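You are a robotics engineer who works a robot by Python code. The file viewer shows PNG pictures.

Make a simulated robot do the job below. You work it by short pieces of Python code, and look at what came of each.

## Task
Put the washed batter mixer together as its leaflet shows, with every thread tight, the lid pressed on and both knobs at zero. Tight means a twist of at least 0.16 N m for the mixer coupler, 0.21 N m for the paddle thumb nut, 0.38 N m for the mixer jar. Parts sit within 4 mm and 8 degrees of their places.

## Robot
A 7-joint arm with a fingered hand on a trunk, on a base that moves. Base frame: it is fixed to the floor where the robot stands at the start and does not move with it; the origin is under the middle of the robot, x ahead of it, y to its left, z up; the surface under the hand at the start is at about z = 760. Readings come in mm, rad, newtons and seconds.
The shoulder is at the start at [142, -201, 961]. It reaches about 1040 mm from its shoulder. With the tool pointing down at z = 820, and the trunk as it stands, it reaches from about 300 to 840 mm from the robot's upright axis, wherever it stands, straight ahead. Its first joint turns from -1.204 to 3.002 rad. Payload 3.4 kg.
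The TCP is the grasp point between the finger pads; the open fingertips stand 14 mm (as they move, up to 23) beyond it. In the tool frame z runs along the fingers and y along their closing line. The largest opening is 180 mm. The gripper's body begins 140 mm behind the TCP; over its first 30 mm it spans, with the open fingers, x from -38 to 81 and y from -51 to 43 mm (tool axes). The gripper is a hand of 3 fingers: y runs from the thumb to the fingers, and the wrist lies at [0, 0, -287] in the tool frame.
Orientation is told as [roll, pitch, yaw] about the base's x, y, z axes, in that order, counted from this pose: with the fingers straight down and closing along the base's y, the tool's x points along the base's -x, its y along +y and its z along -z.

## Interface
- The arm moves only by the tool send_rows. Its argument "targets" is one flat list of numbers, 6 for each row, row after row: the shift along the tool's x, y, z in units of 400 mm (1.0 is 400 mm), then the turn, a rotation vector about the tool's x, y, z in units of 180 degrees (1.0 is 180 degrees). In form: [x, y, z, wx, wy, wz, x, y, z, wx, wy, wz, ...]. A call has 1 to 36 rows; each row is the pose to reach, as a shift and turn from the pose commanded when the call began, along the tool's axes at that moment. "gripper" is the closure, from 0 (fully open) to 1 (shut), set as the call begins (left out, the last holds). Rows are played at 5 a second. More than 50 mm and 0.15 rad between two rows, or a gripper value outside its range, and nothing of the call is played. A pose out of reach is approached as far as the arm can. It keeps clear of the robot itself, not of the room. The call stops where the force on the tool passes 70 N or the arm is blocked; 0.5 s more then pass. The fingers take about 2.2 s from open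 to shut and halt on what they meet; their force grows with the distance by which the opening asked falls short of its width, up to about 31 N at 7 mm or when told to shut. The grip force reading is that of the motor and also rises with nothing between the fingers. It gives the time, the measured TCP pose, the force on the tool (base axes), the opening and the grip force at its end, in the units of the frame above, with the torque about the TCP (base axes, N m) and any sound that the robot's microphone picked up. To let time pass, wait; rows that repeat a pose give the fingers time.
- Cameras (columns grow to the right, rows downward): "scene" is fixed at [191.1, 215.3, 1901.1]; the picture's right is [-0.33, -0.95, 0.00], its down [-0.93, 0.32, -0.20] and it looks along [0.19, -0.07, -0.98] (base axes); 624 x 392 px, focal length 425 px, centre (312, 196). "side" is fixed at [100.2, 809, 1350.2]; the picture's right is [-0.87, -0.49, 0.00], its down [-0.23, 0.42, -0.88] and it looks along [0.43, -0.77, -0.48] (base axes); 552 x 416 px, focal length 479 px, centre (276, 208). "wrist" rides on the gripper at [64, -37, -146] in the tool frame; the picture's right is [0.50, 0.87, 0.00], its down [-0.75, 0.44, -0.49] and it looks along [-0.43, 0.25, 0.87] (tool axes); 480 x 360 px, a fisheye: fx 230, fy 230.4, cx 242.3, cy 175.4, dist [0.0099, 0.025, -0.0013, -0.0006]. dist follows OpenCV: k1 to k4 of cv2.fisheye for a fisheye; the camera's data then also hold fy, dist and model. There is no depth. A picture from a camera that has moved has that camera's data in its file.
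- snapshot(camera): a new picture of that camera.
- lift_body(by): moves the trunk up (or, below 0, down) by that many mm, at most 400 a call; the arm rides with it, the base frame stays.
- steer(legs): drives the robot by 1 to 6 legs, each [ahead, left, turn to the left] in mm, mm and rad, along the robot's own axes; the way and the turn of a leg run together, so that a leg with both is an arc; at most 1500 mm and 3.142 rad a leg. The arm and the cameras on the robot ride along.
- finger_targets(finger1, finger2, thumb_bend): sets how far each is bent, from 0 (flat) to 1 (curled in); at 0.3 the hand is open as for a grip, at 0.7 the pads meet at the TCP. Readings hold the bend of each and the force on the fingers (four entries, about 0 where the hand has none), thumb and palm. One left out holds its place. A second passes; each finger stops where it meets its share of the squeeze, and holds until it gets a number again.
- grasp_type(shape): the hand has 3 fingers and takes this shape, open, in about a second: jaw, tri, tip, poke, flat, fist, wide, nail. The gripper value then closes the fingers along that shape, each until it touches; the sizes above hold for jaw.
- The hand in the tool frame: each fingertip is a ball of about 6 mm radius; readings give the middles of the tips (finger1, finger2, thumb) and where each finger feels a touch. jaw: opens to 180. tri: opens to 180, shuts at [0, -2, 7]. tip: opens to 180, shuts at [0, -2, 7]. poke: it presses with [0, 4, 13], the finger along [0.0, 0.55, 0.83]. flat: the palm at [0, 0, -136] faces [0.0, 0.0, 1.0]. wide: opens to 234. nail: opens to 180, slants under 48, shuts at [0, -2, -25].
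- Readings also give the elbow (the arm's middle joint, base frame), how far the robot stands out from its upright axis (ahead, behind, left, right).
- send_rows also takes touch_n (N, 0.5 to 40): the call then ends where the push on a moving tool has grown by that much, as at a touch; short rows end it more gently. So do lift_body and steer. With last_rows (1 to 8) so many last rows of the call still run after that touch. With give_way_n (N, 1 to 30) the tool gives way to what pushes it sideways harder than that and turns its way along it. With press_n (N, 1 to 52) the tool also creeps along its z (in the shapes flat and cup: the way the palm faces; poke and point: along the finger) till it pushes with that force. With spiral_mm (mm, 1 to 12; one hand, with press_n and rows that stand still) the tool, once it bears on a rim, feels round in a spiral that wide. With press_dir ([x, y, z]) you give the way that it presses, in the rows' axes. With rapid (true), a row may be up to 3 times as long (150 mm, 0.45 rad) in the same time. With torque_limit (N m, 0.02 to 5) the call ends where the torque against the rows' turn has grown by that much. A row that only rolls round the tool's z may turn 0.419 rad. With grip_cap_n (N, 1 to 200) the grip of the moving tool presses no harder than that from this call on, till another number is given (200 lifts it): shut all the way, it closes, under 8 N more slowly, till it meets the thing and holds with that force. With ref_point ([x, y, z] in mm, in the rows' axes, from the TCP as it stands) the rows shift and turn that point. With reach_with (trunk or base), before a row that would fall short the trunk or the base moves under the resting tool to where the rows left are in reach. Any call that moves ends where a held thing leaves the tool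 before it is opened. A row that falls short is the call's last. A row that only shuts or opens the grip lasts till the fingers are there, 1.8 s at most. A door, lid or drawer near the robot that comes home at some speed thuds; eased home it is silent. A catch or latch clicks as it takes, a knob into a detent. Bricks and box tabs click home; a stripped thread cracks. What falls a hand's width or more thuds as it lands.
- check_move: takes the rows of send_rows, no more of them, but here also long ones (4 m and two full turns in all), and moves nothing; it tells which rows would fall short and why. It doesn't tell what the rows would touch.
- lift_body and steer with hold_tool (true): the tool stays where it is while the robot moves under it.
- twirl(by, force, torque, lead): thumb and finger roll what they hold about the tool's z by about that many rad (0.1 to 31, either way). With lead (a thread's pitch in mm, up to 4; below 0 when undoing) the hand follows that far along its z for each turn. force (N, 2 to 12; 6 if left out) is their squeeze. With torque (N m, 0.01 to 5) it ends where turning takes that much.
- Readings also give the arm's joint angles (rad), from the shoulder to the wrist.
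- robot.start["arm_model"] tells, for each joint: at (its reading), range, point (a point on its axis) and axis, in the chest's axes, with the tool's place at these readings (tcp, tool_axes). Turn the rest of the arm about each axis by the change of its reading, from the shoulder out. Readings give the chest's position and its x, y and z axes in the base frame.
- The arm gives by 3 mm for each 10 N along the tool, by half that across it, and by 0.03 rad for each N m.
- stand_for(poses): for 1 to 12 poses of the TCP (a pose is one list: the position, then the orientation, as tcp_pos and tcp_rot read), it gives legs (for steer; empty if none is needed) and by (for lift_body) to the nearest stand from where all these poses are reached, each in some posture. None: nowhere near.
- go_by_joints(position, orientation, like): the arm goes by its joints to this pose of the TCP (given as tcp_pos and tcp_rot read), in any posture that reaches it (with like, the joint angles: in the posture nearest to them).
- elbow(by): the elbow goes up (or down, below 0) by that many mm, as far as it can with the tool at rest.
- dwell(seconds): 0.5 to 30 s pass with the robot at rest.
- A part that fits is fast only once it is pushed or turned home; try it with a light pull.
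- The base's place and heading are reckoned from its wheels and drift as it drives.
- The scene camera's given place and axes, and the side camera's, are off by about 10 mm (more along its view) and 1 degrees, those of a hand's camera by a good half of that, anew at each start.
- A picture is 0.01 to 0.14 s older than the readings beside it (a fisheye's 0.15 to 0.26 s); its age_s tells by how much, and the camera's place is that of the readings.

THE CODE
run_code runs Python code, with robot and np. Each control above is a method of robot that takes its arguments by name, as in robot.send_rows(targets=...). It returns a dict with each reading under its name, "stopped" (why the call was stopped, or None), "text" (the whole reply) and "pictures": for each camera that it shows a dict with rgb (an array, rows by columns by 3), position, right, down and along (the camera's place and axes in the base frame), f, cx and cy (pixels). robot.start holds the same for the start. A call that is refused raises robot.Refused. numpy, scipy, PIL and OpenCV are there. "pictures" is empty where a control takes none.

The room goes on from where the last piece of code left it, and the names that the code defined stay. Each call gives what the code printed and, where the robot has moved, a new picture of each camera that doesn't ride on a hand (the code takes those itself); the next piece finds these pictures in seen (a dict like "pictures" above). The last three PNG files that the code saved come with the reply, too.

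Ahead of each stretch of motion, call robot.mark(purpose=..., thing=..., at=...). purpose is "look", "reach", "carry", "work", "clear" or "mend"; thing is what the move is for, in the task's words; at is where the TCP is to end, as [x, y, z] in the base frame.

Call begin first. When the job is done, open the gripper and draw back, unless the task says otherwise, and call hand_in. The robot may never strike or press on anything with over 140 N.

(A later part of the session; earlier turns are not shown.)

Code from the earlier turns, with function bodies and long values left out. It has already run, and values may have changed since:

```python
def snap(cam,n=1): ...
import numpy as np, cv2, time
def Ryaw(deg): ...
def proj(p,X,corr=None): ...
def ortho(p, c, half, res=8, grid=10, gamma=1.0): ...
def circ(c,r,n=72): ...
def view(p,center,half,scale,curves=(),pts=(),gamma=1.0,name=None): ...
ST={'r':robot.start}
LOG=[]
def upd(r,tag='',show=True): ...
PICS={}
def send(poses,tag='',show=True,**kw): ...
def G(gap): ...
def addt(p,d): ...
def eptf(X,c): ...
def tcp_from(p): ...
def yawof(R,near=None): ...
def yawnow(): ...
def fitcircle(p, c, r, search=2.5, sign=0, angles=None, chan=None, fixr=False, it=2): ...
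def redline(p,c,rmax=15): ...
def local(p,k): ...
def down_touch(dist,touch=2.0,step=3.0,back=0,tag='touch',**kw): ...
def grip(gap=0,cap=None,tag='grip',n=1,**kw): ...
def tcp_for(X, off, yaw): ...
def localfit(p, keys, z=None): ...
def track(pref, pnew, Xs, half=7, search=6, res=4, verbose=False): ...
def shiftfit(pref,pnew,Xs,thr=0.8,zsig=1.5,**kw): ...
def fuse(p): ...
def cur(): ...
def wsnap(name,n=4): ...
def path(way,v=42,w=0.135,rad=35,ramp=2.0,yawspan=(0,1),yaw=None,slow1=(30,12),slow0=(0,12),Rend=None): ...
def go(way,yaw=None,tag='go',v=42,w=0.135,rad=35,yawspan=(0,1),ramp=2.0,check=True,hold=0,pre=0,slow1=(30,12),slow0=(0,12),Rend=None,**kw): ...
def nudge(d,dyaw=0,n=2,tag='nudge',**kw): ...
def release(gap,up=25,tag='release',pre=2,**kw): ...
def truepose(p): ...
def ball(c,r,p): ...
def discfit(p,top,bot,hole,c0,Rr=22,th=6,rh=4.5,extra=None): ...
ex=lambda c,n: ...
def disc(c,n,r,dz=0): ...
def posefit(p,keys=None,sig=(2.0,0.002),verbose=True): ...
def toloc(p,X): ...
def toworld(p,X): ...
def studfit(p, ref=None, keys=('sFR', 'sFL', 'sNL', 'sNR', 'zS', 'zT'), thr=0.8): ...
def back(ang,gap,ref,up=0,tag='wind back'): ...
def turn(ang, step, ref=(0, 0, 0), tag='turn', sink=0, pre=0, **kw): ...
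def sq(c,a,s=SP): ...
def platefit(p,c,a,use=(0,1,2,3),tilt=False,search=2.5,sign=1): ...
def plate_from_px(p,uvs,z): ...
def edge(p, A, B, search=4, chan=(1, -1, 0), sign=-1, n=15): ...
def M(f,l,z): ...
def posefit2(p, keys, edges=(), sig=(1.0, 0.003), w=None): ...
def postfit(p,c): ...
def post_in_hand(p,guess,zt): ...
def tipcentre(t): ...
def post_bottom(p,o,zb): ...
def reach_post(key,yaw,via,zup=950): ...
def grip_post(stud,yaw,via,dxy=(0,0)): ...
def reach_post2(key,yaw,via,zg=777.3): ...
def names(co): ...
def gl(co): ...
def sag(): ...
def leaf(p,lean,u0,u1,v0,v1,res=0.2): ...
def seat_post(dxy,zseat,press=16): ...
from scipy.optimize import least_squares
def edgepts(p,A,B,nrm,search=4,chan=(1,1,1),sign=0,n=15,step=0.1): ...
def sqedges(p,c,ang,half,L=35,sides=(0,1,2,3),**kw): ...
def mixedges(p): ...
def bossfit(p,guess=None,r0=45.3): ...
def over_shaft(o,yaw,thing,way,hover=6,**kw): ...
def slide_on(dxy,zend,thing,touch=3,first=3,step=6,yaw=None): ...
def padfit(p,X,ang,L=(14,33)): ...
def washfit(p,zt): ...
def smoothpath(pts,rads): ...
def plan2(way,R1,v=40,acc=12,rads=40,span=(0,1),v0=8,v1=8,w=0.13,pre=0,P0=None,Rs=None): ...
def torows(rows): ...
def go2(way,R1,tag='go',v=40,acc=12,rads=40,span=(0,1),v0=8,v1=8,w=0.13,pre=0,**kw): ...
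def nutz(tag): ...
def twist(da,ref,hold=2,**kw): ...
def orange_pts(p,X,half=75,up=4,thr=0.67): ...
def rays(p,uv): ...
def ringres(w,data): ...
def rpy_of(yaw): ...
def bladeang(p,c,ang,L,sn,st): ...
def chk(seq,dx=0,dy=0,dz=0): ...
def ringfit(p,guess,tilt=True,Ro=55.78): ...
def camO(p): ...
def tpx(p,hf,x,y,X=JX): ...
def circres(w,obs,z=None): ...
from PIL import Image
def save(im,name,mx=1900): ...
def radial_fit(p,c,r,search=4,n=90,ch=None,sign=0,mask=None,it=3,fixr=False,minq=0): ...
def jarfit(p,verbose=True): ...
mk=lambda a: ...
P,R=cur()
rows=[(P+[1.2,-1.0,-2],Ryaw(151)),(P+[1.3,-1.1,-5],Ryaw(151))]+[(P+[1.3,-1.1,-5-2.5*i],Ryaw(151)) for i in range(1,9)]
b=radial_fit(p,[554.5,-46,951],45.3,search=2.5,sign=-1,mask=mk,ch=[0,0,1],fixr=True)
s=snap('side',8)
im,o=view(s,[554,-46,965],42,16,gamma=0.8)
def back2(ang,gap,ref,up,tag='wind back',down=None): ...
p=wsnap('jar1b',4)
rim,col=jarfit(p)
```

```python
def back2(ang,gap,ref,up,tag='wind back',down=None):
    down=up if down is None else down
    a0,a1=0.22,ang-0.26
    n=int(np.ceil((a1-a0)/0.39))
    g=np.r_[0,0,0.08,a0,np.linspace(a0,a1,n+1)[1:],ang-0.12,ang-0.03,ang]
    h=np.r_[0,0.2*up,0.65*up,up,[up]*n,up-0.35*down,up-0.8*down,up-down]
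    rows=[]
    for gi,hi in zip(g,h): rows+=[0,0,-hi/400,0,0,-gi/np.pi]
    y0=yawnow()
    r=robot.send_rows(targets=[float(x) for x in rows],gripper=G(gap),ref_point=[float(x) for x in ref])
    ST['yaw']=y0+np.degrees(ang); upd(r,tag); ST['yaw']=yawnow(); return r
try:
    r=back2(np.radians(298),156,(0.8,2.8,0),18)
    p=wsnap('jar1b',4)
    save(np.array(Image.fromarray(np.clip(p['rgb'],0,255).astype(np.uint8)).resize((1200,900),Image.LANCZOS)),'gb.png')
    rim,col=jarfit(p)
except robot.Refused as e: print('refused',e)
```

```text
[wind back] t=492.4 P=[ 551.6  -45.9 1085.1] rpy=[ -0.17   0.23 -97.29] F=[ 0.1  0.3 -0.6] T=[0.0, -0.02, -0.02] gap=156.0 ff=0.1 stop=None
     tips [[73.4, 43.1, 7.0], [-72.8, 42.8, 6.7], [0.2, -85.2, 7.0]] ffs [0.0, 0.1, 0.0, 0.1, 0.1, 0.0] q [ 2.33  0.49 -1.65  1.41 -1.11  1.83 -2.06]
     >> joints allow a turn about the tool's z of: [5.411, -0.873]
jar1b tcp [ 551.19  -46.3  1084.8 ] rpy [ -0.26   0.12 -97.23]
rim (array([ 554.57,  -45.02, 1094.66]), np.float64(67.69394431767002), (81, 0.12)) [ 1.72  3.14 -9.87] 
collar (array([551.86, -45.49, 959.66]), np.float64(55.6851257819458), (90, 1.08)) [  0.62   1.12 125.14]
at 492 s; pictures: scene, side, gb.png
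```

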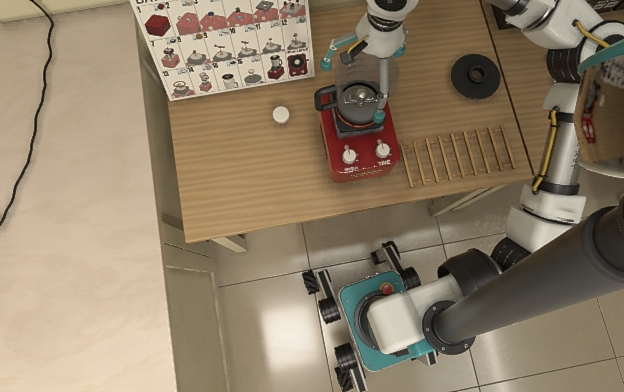

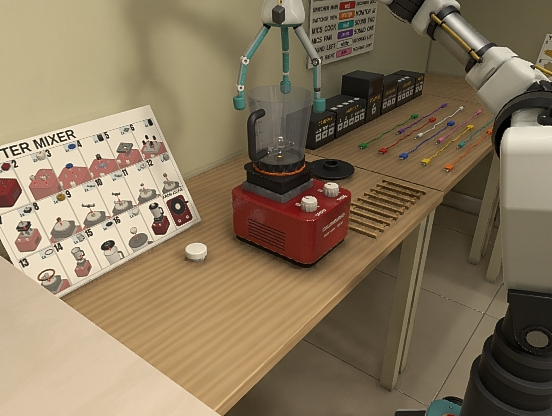

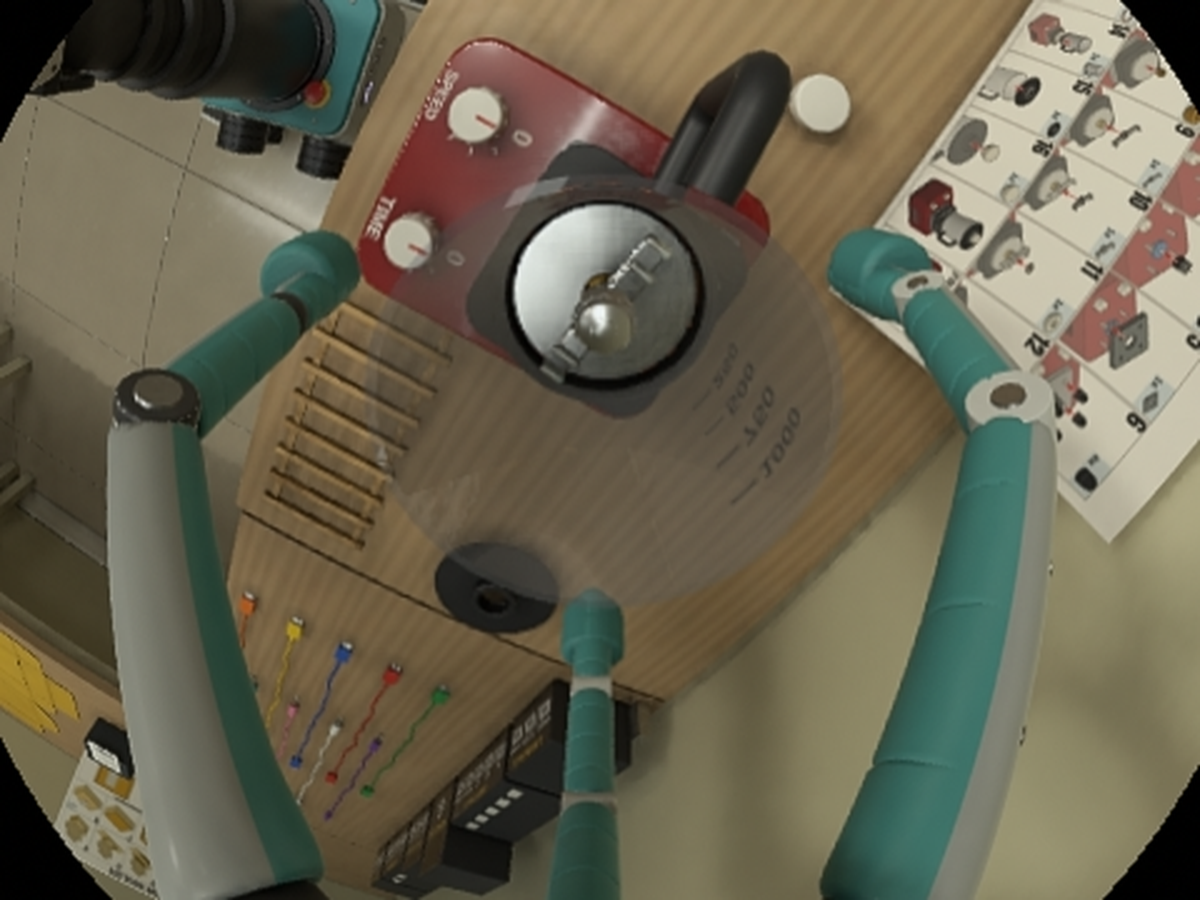

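```python
def turn2(steps,ref,pre=0,tag='turn',**kw):
    g=np.r_[[0]*pre,np.cumsum(steps)]
    rows=[]
    for gi in g: rows+=[0,0,0,0,0,gi/np.pi]
    y0=yawnow(); q0=ST['r']['joint angles'][6]
    r=robot.send_rows(targets=[float(x) for x in rows],ref_point=[float(x) for x in ref],**kw)
    ST['yaw']=y0-np.degrees(r['joint angles'][6]-q0); upd(r,tag); ST['yaw']=yawnow(); print('yaw',y0,'->',ST['yaw']); return r
r=turn2([0.1]+[0.2]*5+[0.16]*2+[0.125]*24,(1.2,2.8,0),pre=4,tag='jar 2',gripper=1.0,press_n=2.0,torque_limit=0.22,grip_cap_n=8)
p=wsnap('jar2',4)
save(np.array(Image.fromarray(np.clip(p['rgb'],0,255).astype(np.uint8)).resize((1200,900),Image.LANCZOS)),'gb.png')
s=snap('side',8); im,o=view(s,[554,-46,965],42,16,gamma=0.8); save(im,'gk1.png')
```

```text
[jar 2] t=499.6 P=[ 557.8  -44.4 1080.5] rpy=[ -0.06  -0.11 106.4 ] F=[ 0.6 -1.2 -0.3] T=[-0.02, 0.04, -0.21] gap=125.8 ff=7.7 stop=stopped in row 25: the torque grew by the amount asked; the commanded pose is now the measured one
     tips [[60.2, 36.1, 6.5], [-61.7, 35.1, 7.8], [-0.2, -67.0, 7.1]] ffs [6.2, 8.2, 0.1, 0.1, 7.8, 0.0] q [ 2.5   0.46 -1.92  1.41 -0.95  1.69  0.58]
     >> touch: [[56.4, 34.8, 7.1], [-58.7, 33.1, 6.3], [0.3, -63.4, 0.1]] | joints allow a turn about the tool's z of: [2.618, -3.665] | stopped in row 25: the torque grew by the amount asked; the commanded pose is now the measured one
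yaw 262.7739502537239 -> 106.41380572391448
jar2 tcp [ 557.53  -44.14 1080.72] rpy [  0.07  -0.08 106.41]
at 500 s; pictures: scene, side, gb.png, gk1.png
```

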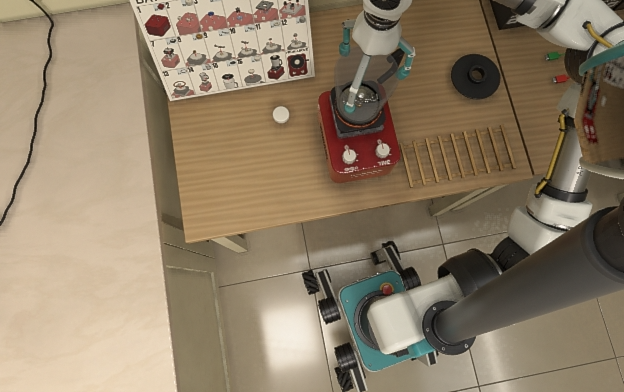

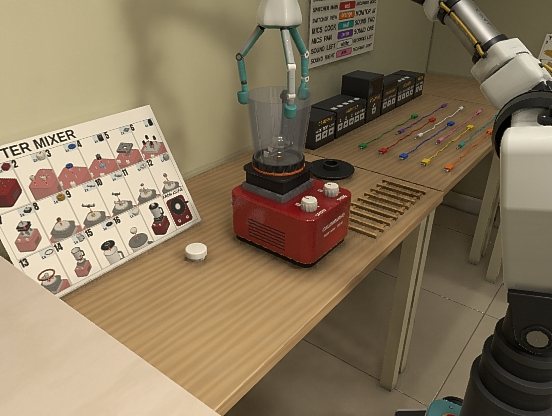

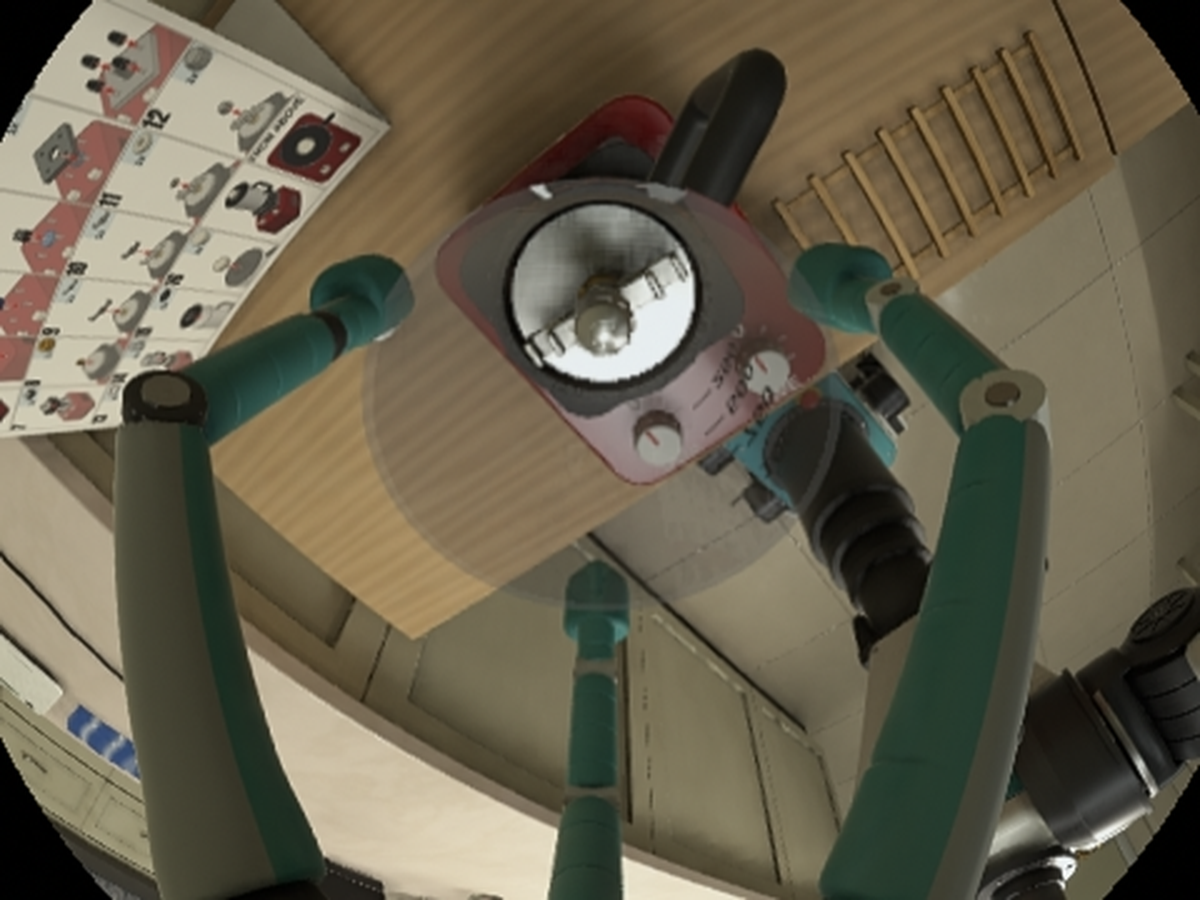

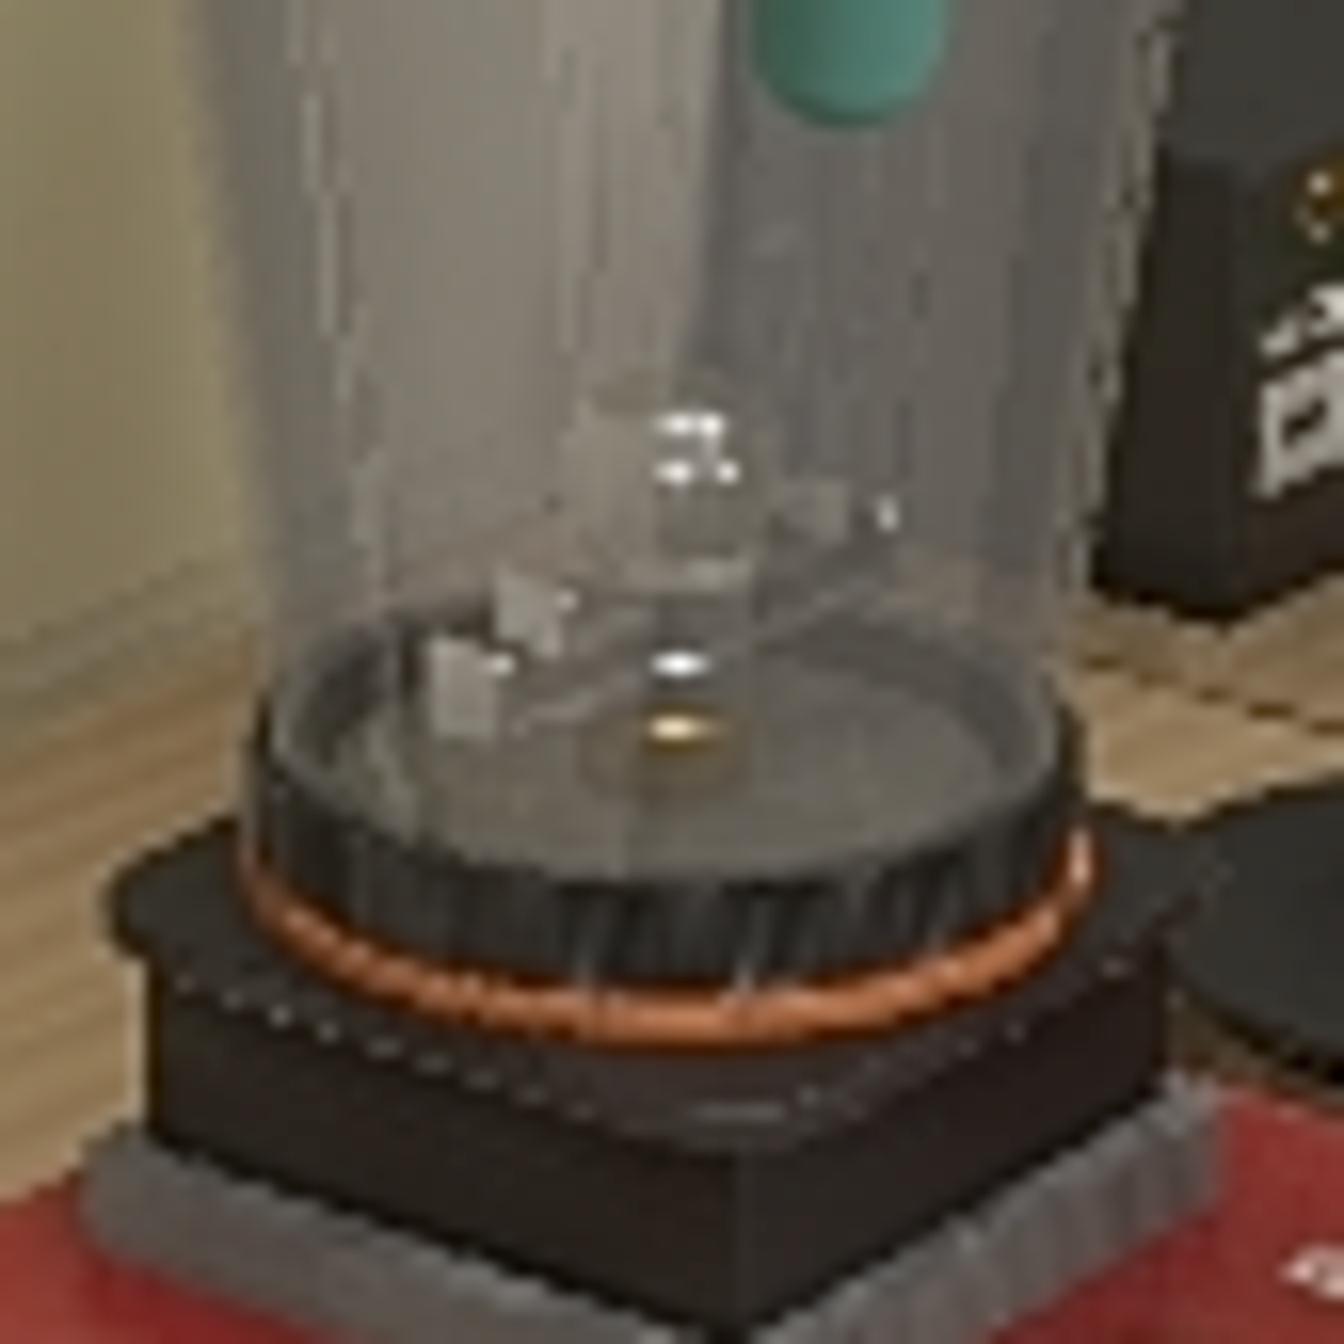

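```python
ims=[]
for nm in ('s_jar','jar1b','jar2'):
    p=PICS[nm]
    im=ortho(p,[540,-44,885],130,2.4,1000,0.8)
    ims.append(np.array(im[0] if isinstance(im,tuple) else im))
print([i.shape for i in ims])
save(np.hstack(ims),'gb.png')
s=snap('side',8); im,o=view(s,[540,-46,880],85,9,gamma=0.7); save(im,'gk1.png')
s=snap('scene',8); im,o=view(s,[530,-46,885],60,12,gamma=0.7); save(im,'gk2.png')
```

```text
[(624, 624, 3), (624, 624, 3), (624, 624, 3)]
at 500 s; pictures: gb.png, gk1.png, gk2.png
```

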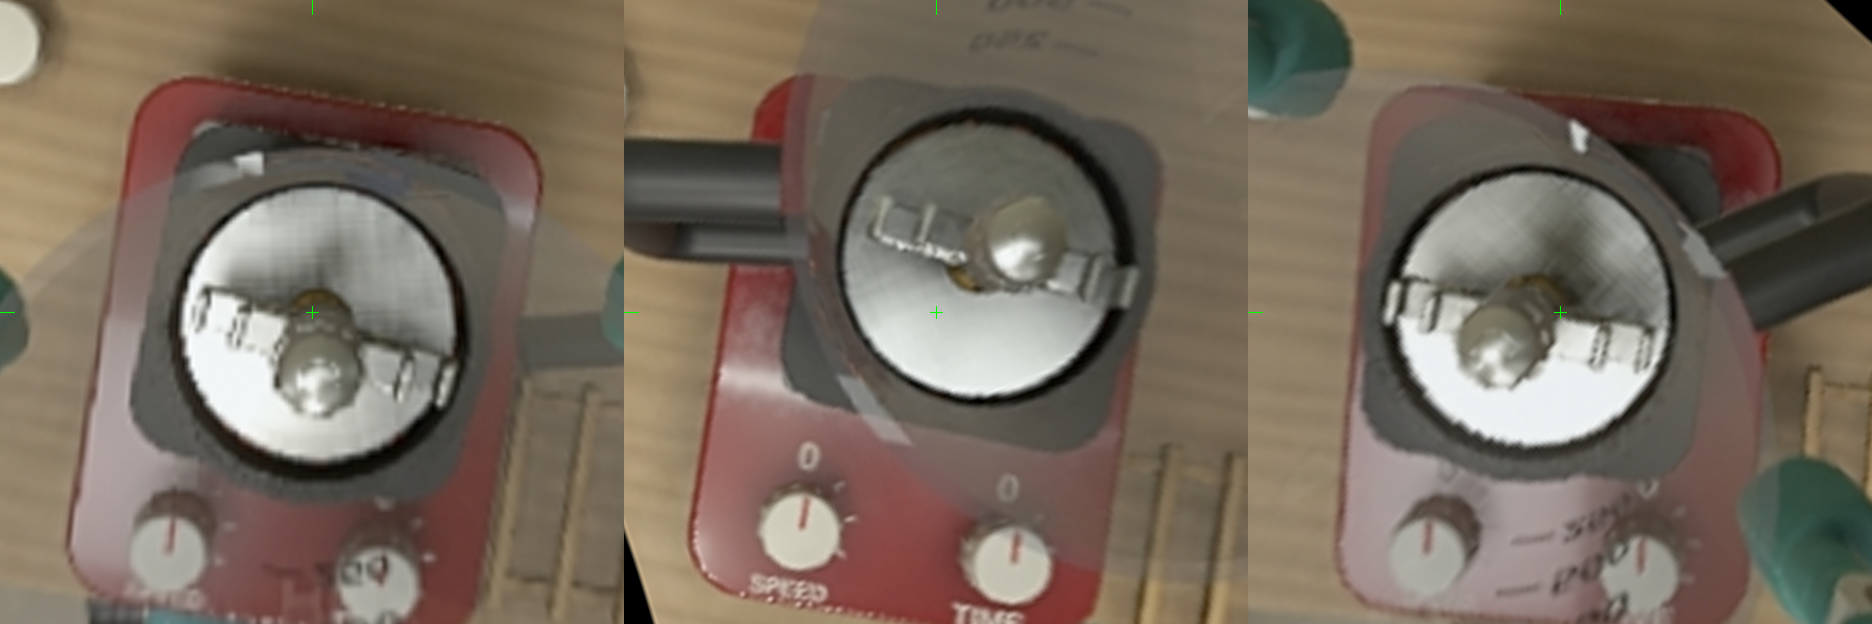

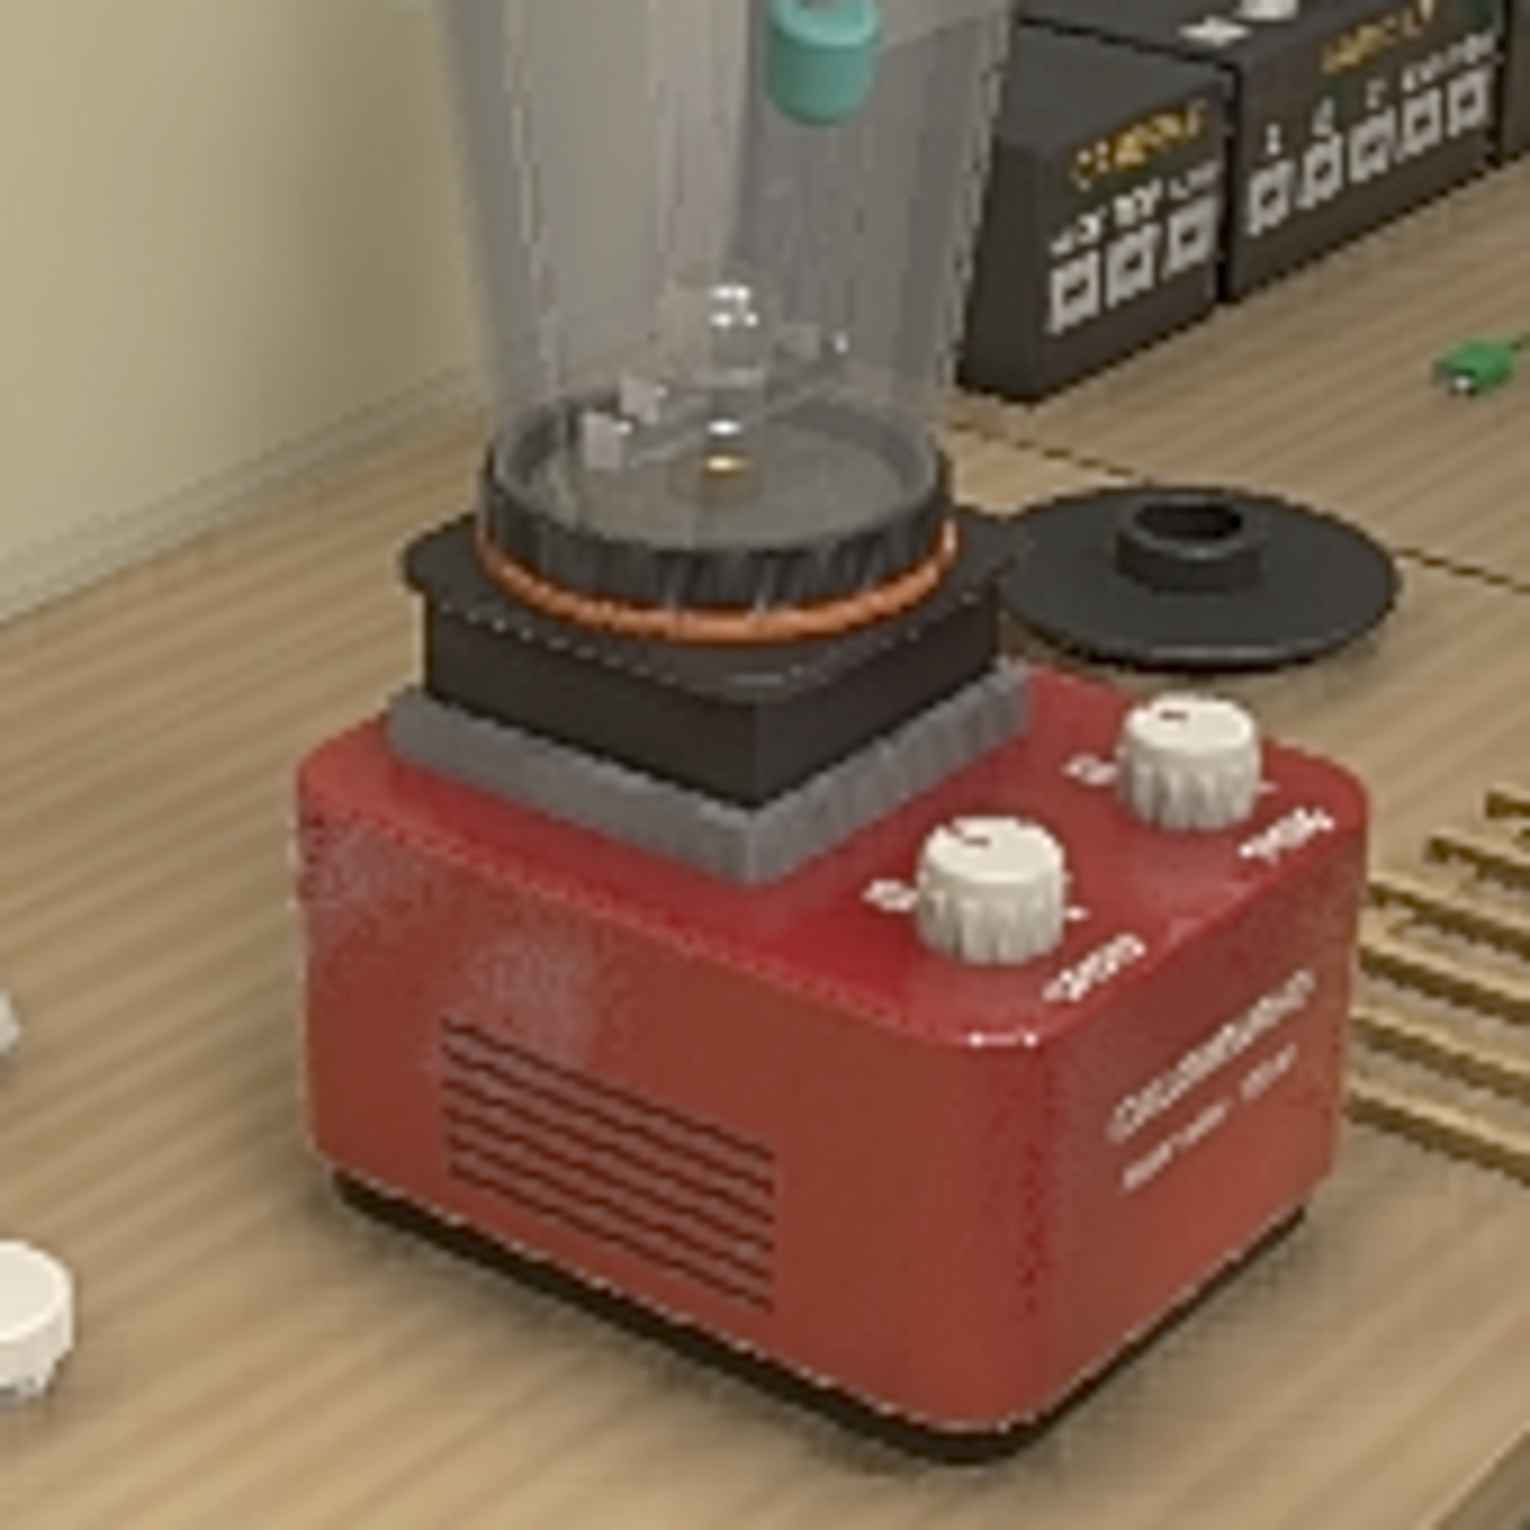

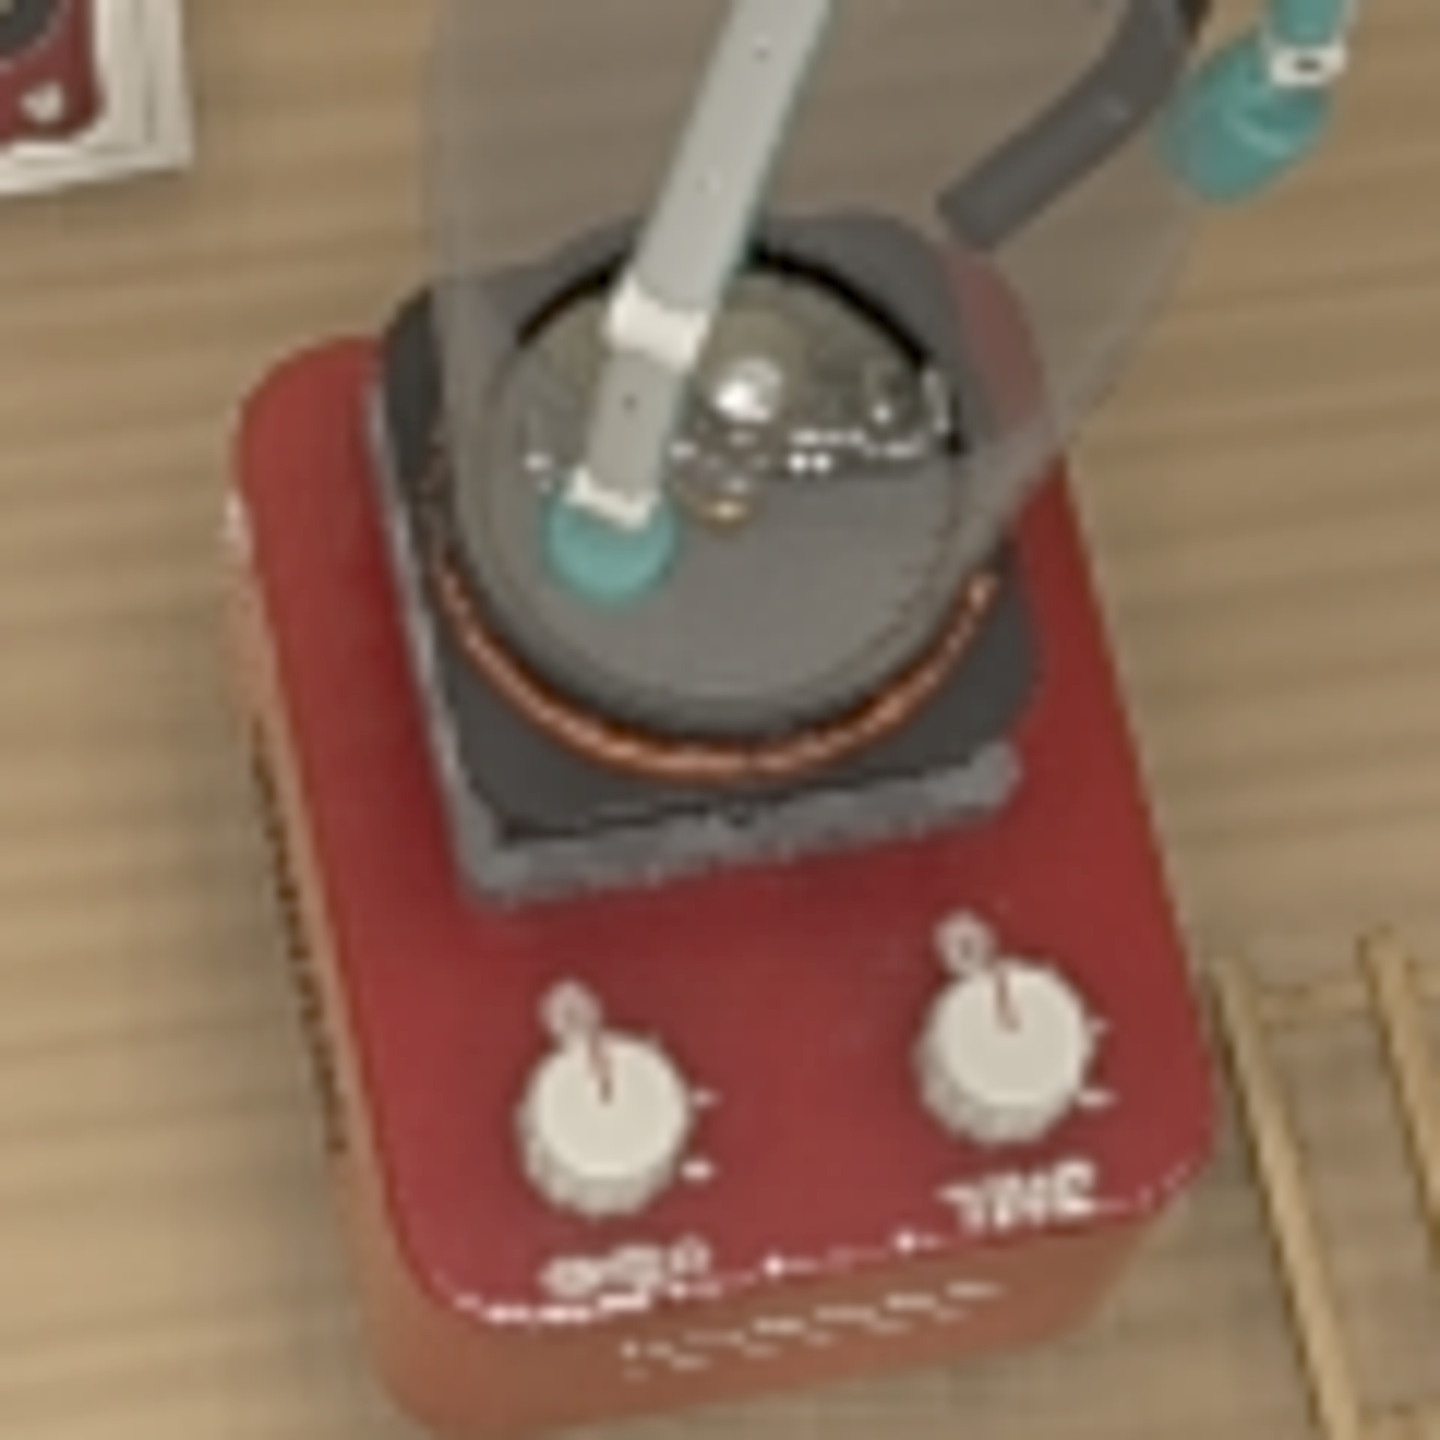

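```python
def mixang(p):
    out=sqedges(p,np.array([533.,-43.,885.]),-6,85,L=45,sides=(1,3),search=9) if False else None
    return out
REFJ=(1.2,2.8,0)
r=twist(0.025,REFJ,hold=3,gripper=1.0,grip_cap_n=22,press_n=10)
print(r['tcp_pos'],r['force'],r['finger forces'])
r=twist(0.025,REFJ,hold=2)
print(r['tcp_pos'],r['force'])
```

```text
twist 0.025 T [-0.12, 0.2, 0.12] F [2.72, -0.45, 9.51] rot [0.0, -0.004, 1.847] q7 0.593 heard None ff 21.9 None
[556.9, -42.7, 1079.4] [2.6, -0.4, 10.8] [19.1, 20.1, 0.0, 0.1, 22.4, 0.0]
twist 0.025 T [-0.07, 0.27, 0.2] F [2.83, -1.29, 10.34] rot [-0.003, -0.002, 1.829] q7 0.613 heard None ff 21.9 None
[556.4, -43.1, 1079.3] [2.8, -1.0, 11.0]
at 501 s; pictures: scene, side
```

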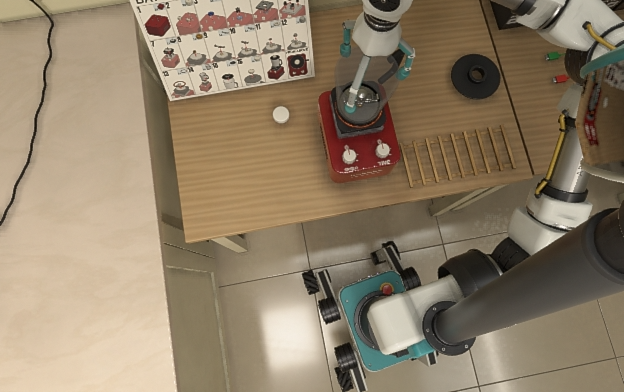

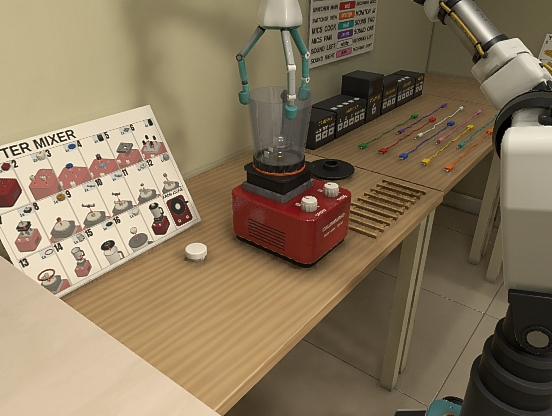

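```python
import cv2
def angtrack(pa,pb,c,z,mask_fn,half=140):
    # rotation+shift between two ortho views (ECC), inside a mask
    res=2.0
    def o(p):
        im=ortho(p,[c[0],c[1],z],half,res,10000,0.8); im=np.array(im[0] if isinstance(im,tuple) else im).astype(np.float32)
        return im
    A,B=o(pa),o(pb); n=A.shape[0]
    yy,xx=np.mgrid[0:n,0:n]; X=c[0]+(n/2-yy)/res; Y=c[1]+(n/2-xx)/res
    m=mask_fn(X,Y).astype(np.uint8)
    ga=cv2.GaussianBlur(A[...,0]-A[...,1],(0,0),1.5); gb=cv2.GaussianBlur(B[...,0]-B[...,1],(0,0),1.5)
    W=np.eye(2,3,dtype=np.float32)
    cc,W=cv2.findTransformECC(ga,gb,W,cv2.MOTION_EUCLIDEAN,(3,200,1e-6),m,3)
    return -np.degrees(np.arctan2(W[1,0],W[0,0])),cc
def mixedge(p):
    # heading of the mixer from its left and front top edges
    out=[]
    for c,n_ang,L in (((520,46,885),84.5,55),((408,-32,885),174.5,45)):
        a=np.radians(n_ang); n_=np.array([np.cos(a),np.sin(a),0]); t_=np.array([-n_[1],n_[0],0]); c=np.array(c,float)
        from scipy.ndimage import map_coordinates, gaussian_filter1d
        img=p['rgb'].astype(float); g=img[...,0]/(img[...,1]+5)
        ts=np.arange(-L,L+1,3.); ss=np.arange(-16,16.01,0.2); e=[]
        for t in ts:
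            uv=np.array(proj(p,c+t*t_+ss[:,None]*n_)); v=map_coordinates(g,[uv[:,1],uv[:,0]],order=1)
            dv=-gaussian_filter1d(v,4,order=1); e.append(ss[np.argmax(dv)])
        e=np.array(e); f=least_squares(lambda w:w[0]+w[1]*ts-e,[np.median(e),0],loss='cauchy',f_scale=0.4)
        out.append((round(f.x[0],1),round(-5.5-np.degrees(f.x[1]),2),int((np.abs(f.fun)<0.7).sum()),len(ts)))
    return out
print('before',mixedge(PICS['jar2']), mixedge(PICS['s_jar']))
p=wsnap('jar3',3); print(mixedge(p))
for i in range(2):
    r=twist(0.035,REFJ,hold=2); print(r['tcp_pos'])
    p=wsnap('jar3_%d'%i,3); print(mixedge(p))
    if r['wrist_torque'][2]>0.45: break
```

```text
before [(np.float64(-2.1), np.float64(-5.08), 35, 37), (np.float64(-1.1), np.float64(-5.9), 25, 31)] [(np.float64(2.0), np.float64(-9.54), 36, 37), (np.float64(-4.1), np.float64(-4.19), 13, 31)]
jar3 tcp [ 556.29  -43.47 1079.  ] rpy [ -0.07   0.05 104.88]
[(np.float64(1.7), np.float64(-9.36), 32, 37), (np.float64(-0.3), np.float64(-10.59), 19, 31)]
twist 0.035 T [-0.1, 0.16, 0.43] F [1.25, -1.61, 10.33] rot [0.002, -0.001, 1.799] q7 0.639 heard None ff 22.4 None
[556.4, -43.0, 1079.1]
jar3_0 tcp [ 556.45  -43.29 1079.27] rpy [  0.12  -0.08 103.14]
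[(np.float64(2.0), np.float64(-9.37), 33, 37), (np.float64(0.1), np.float64(-10.43), 19, 31)]
twist 0.035 T [-0.09, 0.14, 0.52] F [1.63, -2.11, 8.18] rot [0.001, 0.0, 1.768] q7 0.668 heard None ff 22.0 None
[557.0, -43.2, 1079.0]
jar3_1 tcp [ 556.99  -43.66 1079.16] rpy [  0.21  -0.01 101.36]
[(np.float64(2.2), np.float64(-9.92), 31, 37), (np.float64(1.6), np.float64(-11.42), 17, 31)]
at 503 s; pictures: scene, side
```

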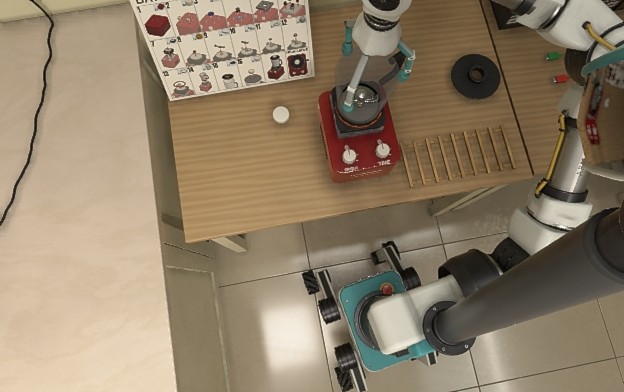

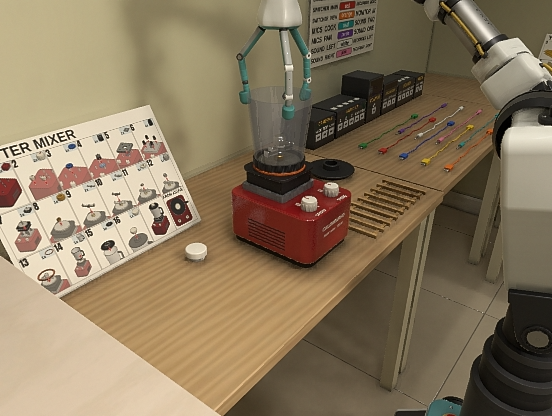

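```python
print(type(LOG),len(LOG)); print(str(LOG[-1])[:600])
p=wsnap('jar4',4); print(mixedge(p))
```

```text
<class 'list'> 172
('jar 2', {'stopped': 'stopped in row 25: the torque grew by the amount asked; the commanded pose is now the measured one', 'text': "t: 499.6\ntcp_pos: [557.8, -44.4, 1080.5]\ntcp_rot: [-0.001, -0.002, 1.857]\nforce: [0.6, -1.2, -0.3]\nwrist_torque: [-0.02, 0.04, -0.21]\nfinger_gap: 125.8\nfinger_force: 7.7\nshape: jaw\nbend: [0.41, 0.41, 0.43]\nfinger forces: [6.2, 8.2, 0.1, 0.1, 7.8, 0.0]\nfingertips: [[60.2, 36.1, 6.5], [-61.7, 35.1, 7.8], [-0.2, -67.0, 7.1]]\ntouch: [[56.4, 34.8, 7.1], [-58.7, 33.1, 6.3], [0.3, -63.4, 0.1]]\njoint angles: [2.496, 0.464, -1.915, 1.408, -0.953, 1.689, 0.583]
jar4 tcp [ 556.99  -43.66 1079.16] rpy [  0.21  -0.01 101.36]
[(np.float64(2.3), np.float64(-9.87), 31, 37), (np.float64(1.6), np.float64(-10.74), 14, 31)]
at 503 s; pictures: none, as the robot has not moved
```

```python
for tag,r_ in LOG:
    if any(k in tag for k in ('turn','screw','nut','coupl','jar','twist','back')):
        print(tag,r_['t'],r_['tcp_pos'],round(np.degrees(r_['tcp_rot'][2]),1),r_['wrist_torque'],r_['force'],(r_['stopped'] or '')[:50],r_.get('heard'))
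s=snap('side',12); im,o=view(s,[554,-46,935],42,18,gamma=0.6); save(im,'gk1.png')
p=PICS['jar4']; im=ortho(p,[545,-44,935],120,5,10000,0.7); save(np.array(im[0] if isinstance(im,tuple) else im),'gb.png')
```

```text
to coupler 81.1 [579.1, 112.9, 779.0] -175.0 [0.01, -0.02, 0.0] [-0.8, 0.5, -0.3]  None
turn 94.7 [555.6, -47.9, 913.6] -24.2 [-0.02, -0.01, 0.04] [-1.2, 0.2, 4.1]  None
wind back 100.2 [552.7, -48.5, 914.8] -72.0 [-0.01, 0.01, 0.02] [-0.2, 0.5, 0.5]  None
turn 107.1 [553.7, -48.1, 913.0] -24.3 [0.0, 0.04, 0.09] [-0.8, 0.8, 4.0]  None
wind back 111.8 [553.8, -49.0, 913.0] -80.7 [-0.01, -0.01, 0.0] [0.2, -0.5, 0.4]  None
turn 120.4 [554.3, -47.9, 911.2] -24.0 [0.0, -0.01, 0.01] [-1.5, 2.1, 2.4]  None
wind back 125.3 [553.9, -47.5, 912.4] -74.7 [0.02, 0.04, 0.03] [-0.6, -0.2, 1.1]  None
turn 131.3 [557.1, -47.8, 910.8] 116.7 [0.01, 0.04, 0.26] [-0.5, -2.6, 1.9] stopped in row 20: the torque grew by the amount a None
to jar base 248.2 [591.5, -262.5, 814.0] 140.7 [-0.04, -0.01, 0.01] [0.0, 0.4, 0.6]  None
to nut 372.3 [750.6, -107.6, 785.8] -175.8 [0.02, 0.01, -0.02] [-1.5, 0.1, 0.0]  None
turn 389.7 [553.5, -49.4, 1005.0] -26.5 [-0.06, -0.01, 0.03] [0.3, -0.2, 1.2]  None
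wind back 394.6 [552.3, -48.5, 1005.5] -65.7 [0.05, -0.04, -0.02] [0.0, 0.0, 0.3]  None
turn 402.1 [552.7, -49.9, 1004.0] -26.6 [0.01, 0.02, 0.01] [-0.8, -1.2, 2.1]  None
wind back 407.0 [552.9, -49.0, 1004.4] -66.0 [-0.01, 0.04, 0.0] [0.1, 0.9, 0.0]  None
turn 414.7 [554.1, -50.3, 1001.4] -26.7 [0.05, -0.04, 0.03] [0.3, -2.6, 3.9]  None
wind back 420.5 [552.6, -49.1, 1002.2] -65.7 [0.0, -0.01, 0.0] [-0.2, 0.4, -0.6]  None
turn 428.9 [553.5, -50.3, 1000.7] -26.7 [0.01, 0.0, 0.02] [1.0, -1.3, 1.4]  None
wind back 433.8 [553.3, -48.6, 1003.7] -65.5 [0.0, -0.01, 0.0] [0.1, 0.0, -0.2]  None
turn 440.3 [555.4, -45.6, 1000.8] 145.6 [-0.03, 0.02, 0.17] [-1.1, 0.3, 2.2] stopped in row 19: the torque grew by the amount a None
to jar 470.2 [778.5, -241.5, 949.5] 157.8 [0.05, 0.0, -0.02] [0.5, 0.2, 0.1]  None
down at jar 471.5 [777.3, -235.9, 900.8] 158.3 [0.02, 0.02, -0.02] [-0.6, -0.9, -0.6]  None
grip jar 473.5 [777.5, -235.8, 900.4] 158.3 [-0.04, 0.07, 0.01] [0.2, 0.8, -0.1]  None
carry jar 477.8 [553.5, -44.2, 1153.2] 151.0 [0.05, 0.03, 0.0] [0.1, -0.2, -3.2]  None
lower jar 479.3 [553.6, -42.1, 1100.2] 151.0 [0.05, -0.02, -0.02] [-0.4, 1.1, -2.1]  None
set jar 481.4 [555.2, -42.6, 1087.0] 150.9 [0.01, -0.06, -0.01] [-0.6, 2.0, -1.0] stopped in row 8: the force on the tool changed by None
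jar 1 486.4 [553.7, -49.0, 1084.1] -35.1 [-0.02, -0.1, 0.1] [-1.2, -0.1, -2.2]  None
wind back 492.4 [551.6, -45.9, 1085.1] -97.3 [0.0, -0.02, -0.02] [0.1, 0.3, -0.6]  None
jar 2 499.6 [557.8, -44.4, 1080.5] 106.4 [-0.02, 0.04, -0.21] [0.6, -1.2, -0.3] stopped in row 25: the torque grew by the amount a None
at 503 s; pictures: gk1.png, gb.png
```

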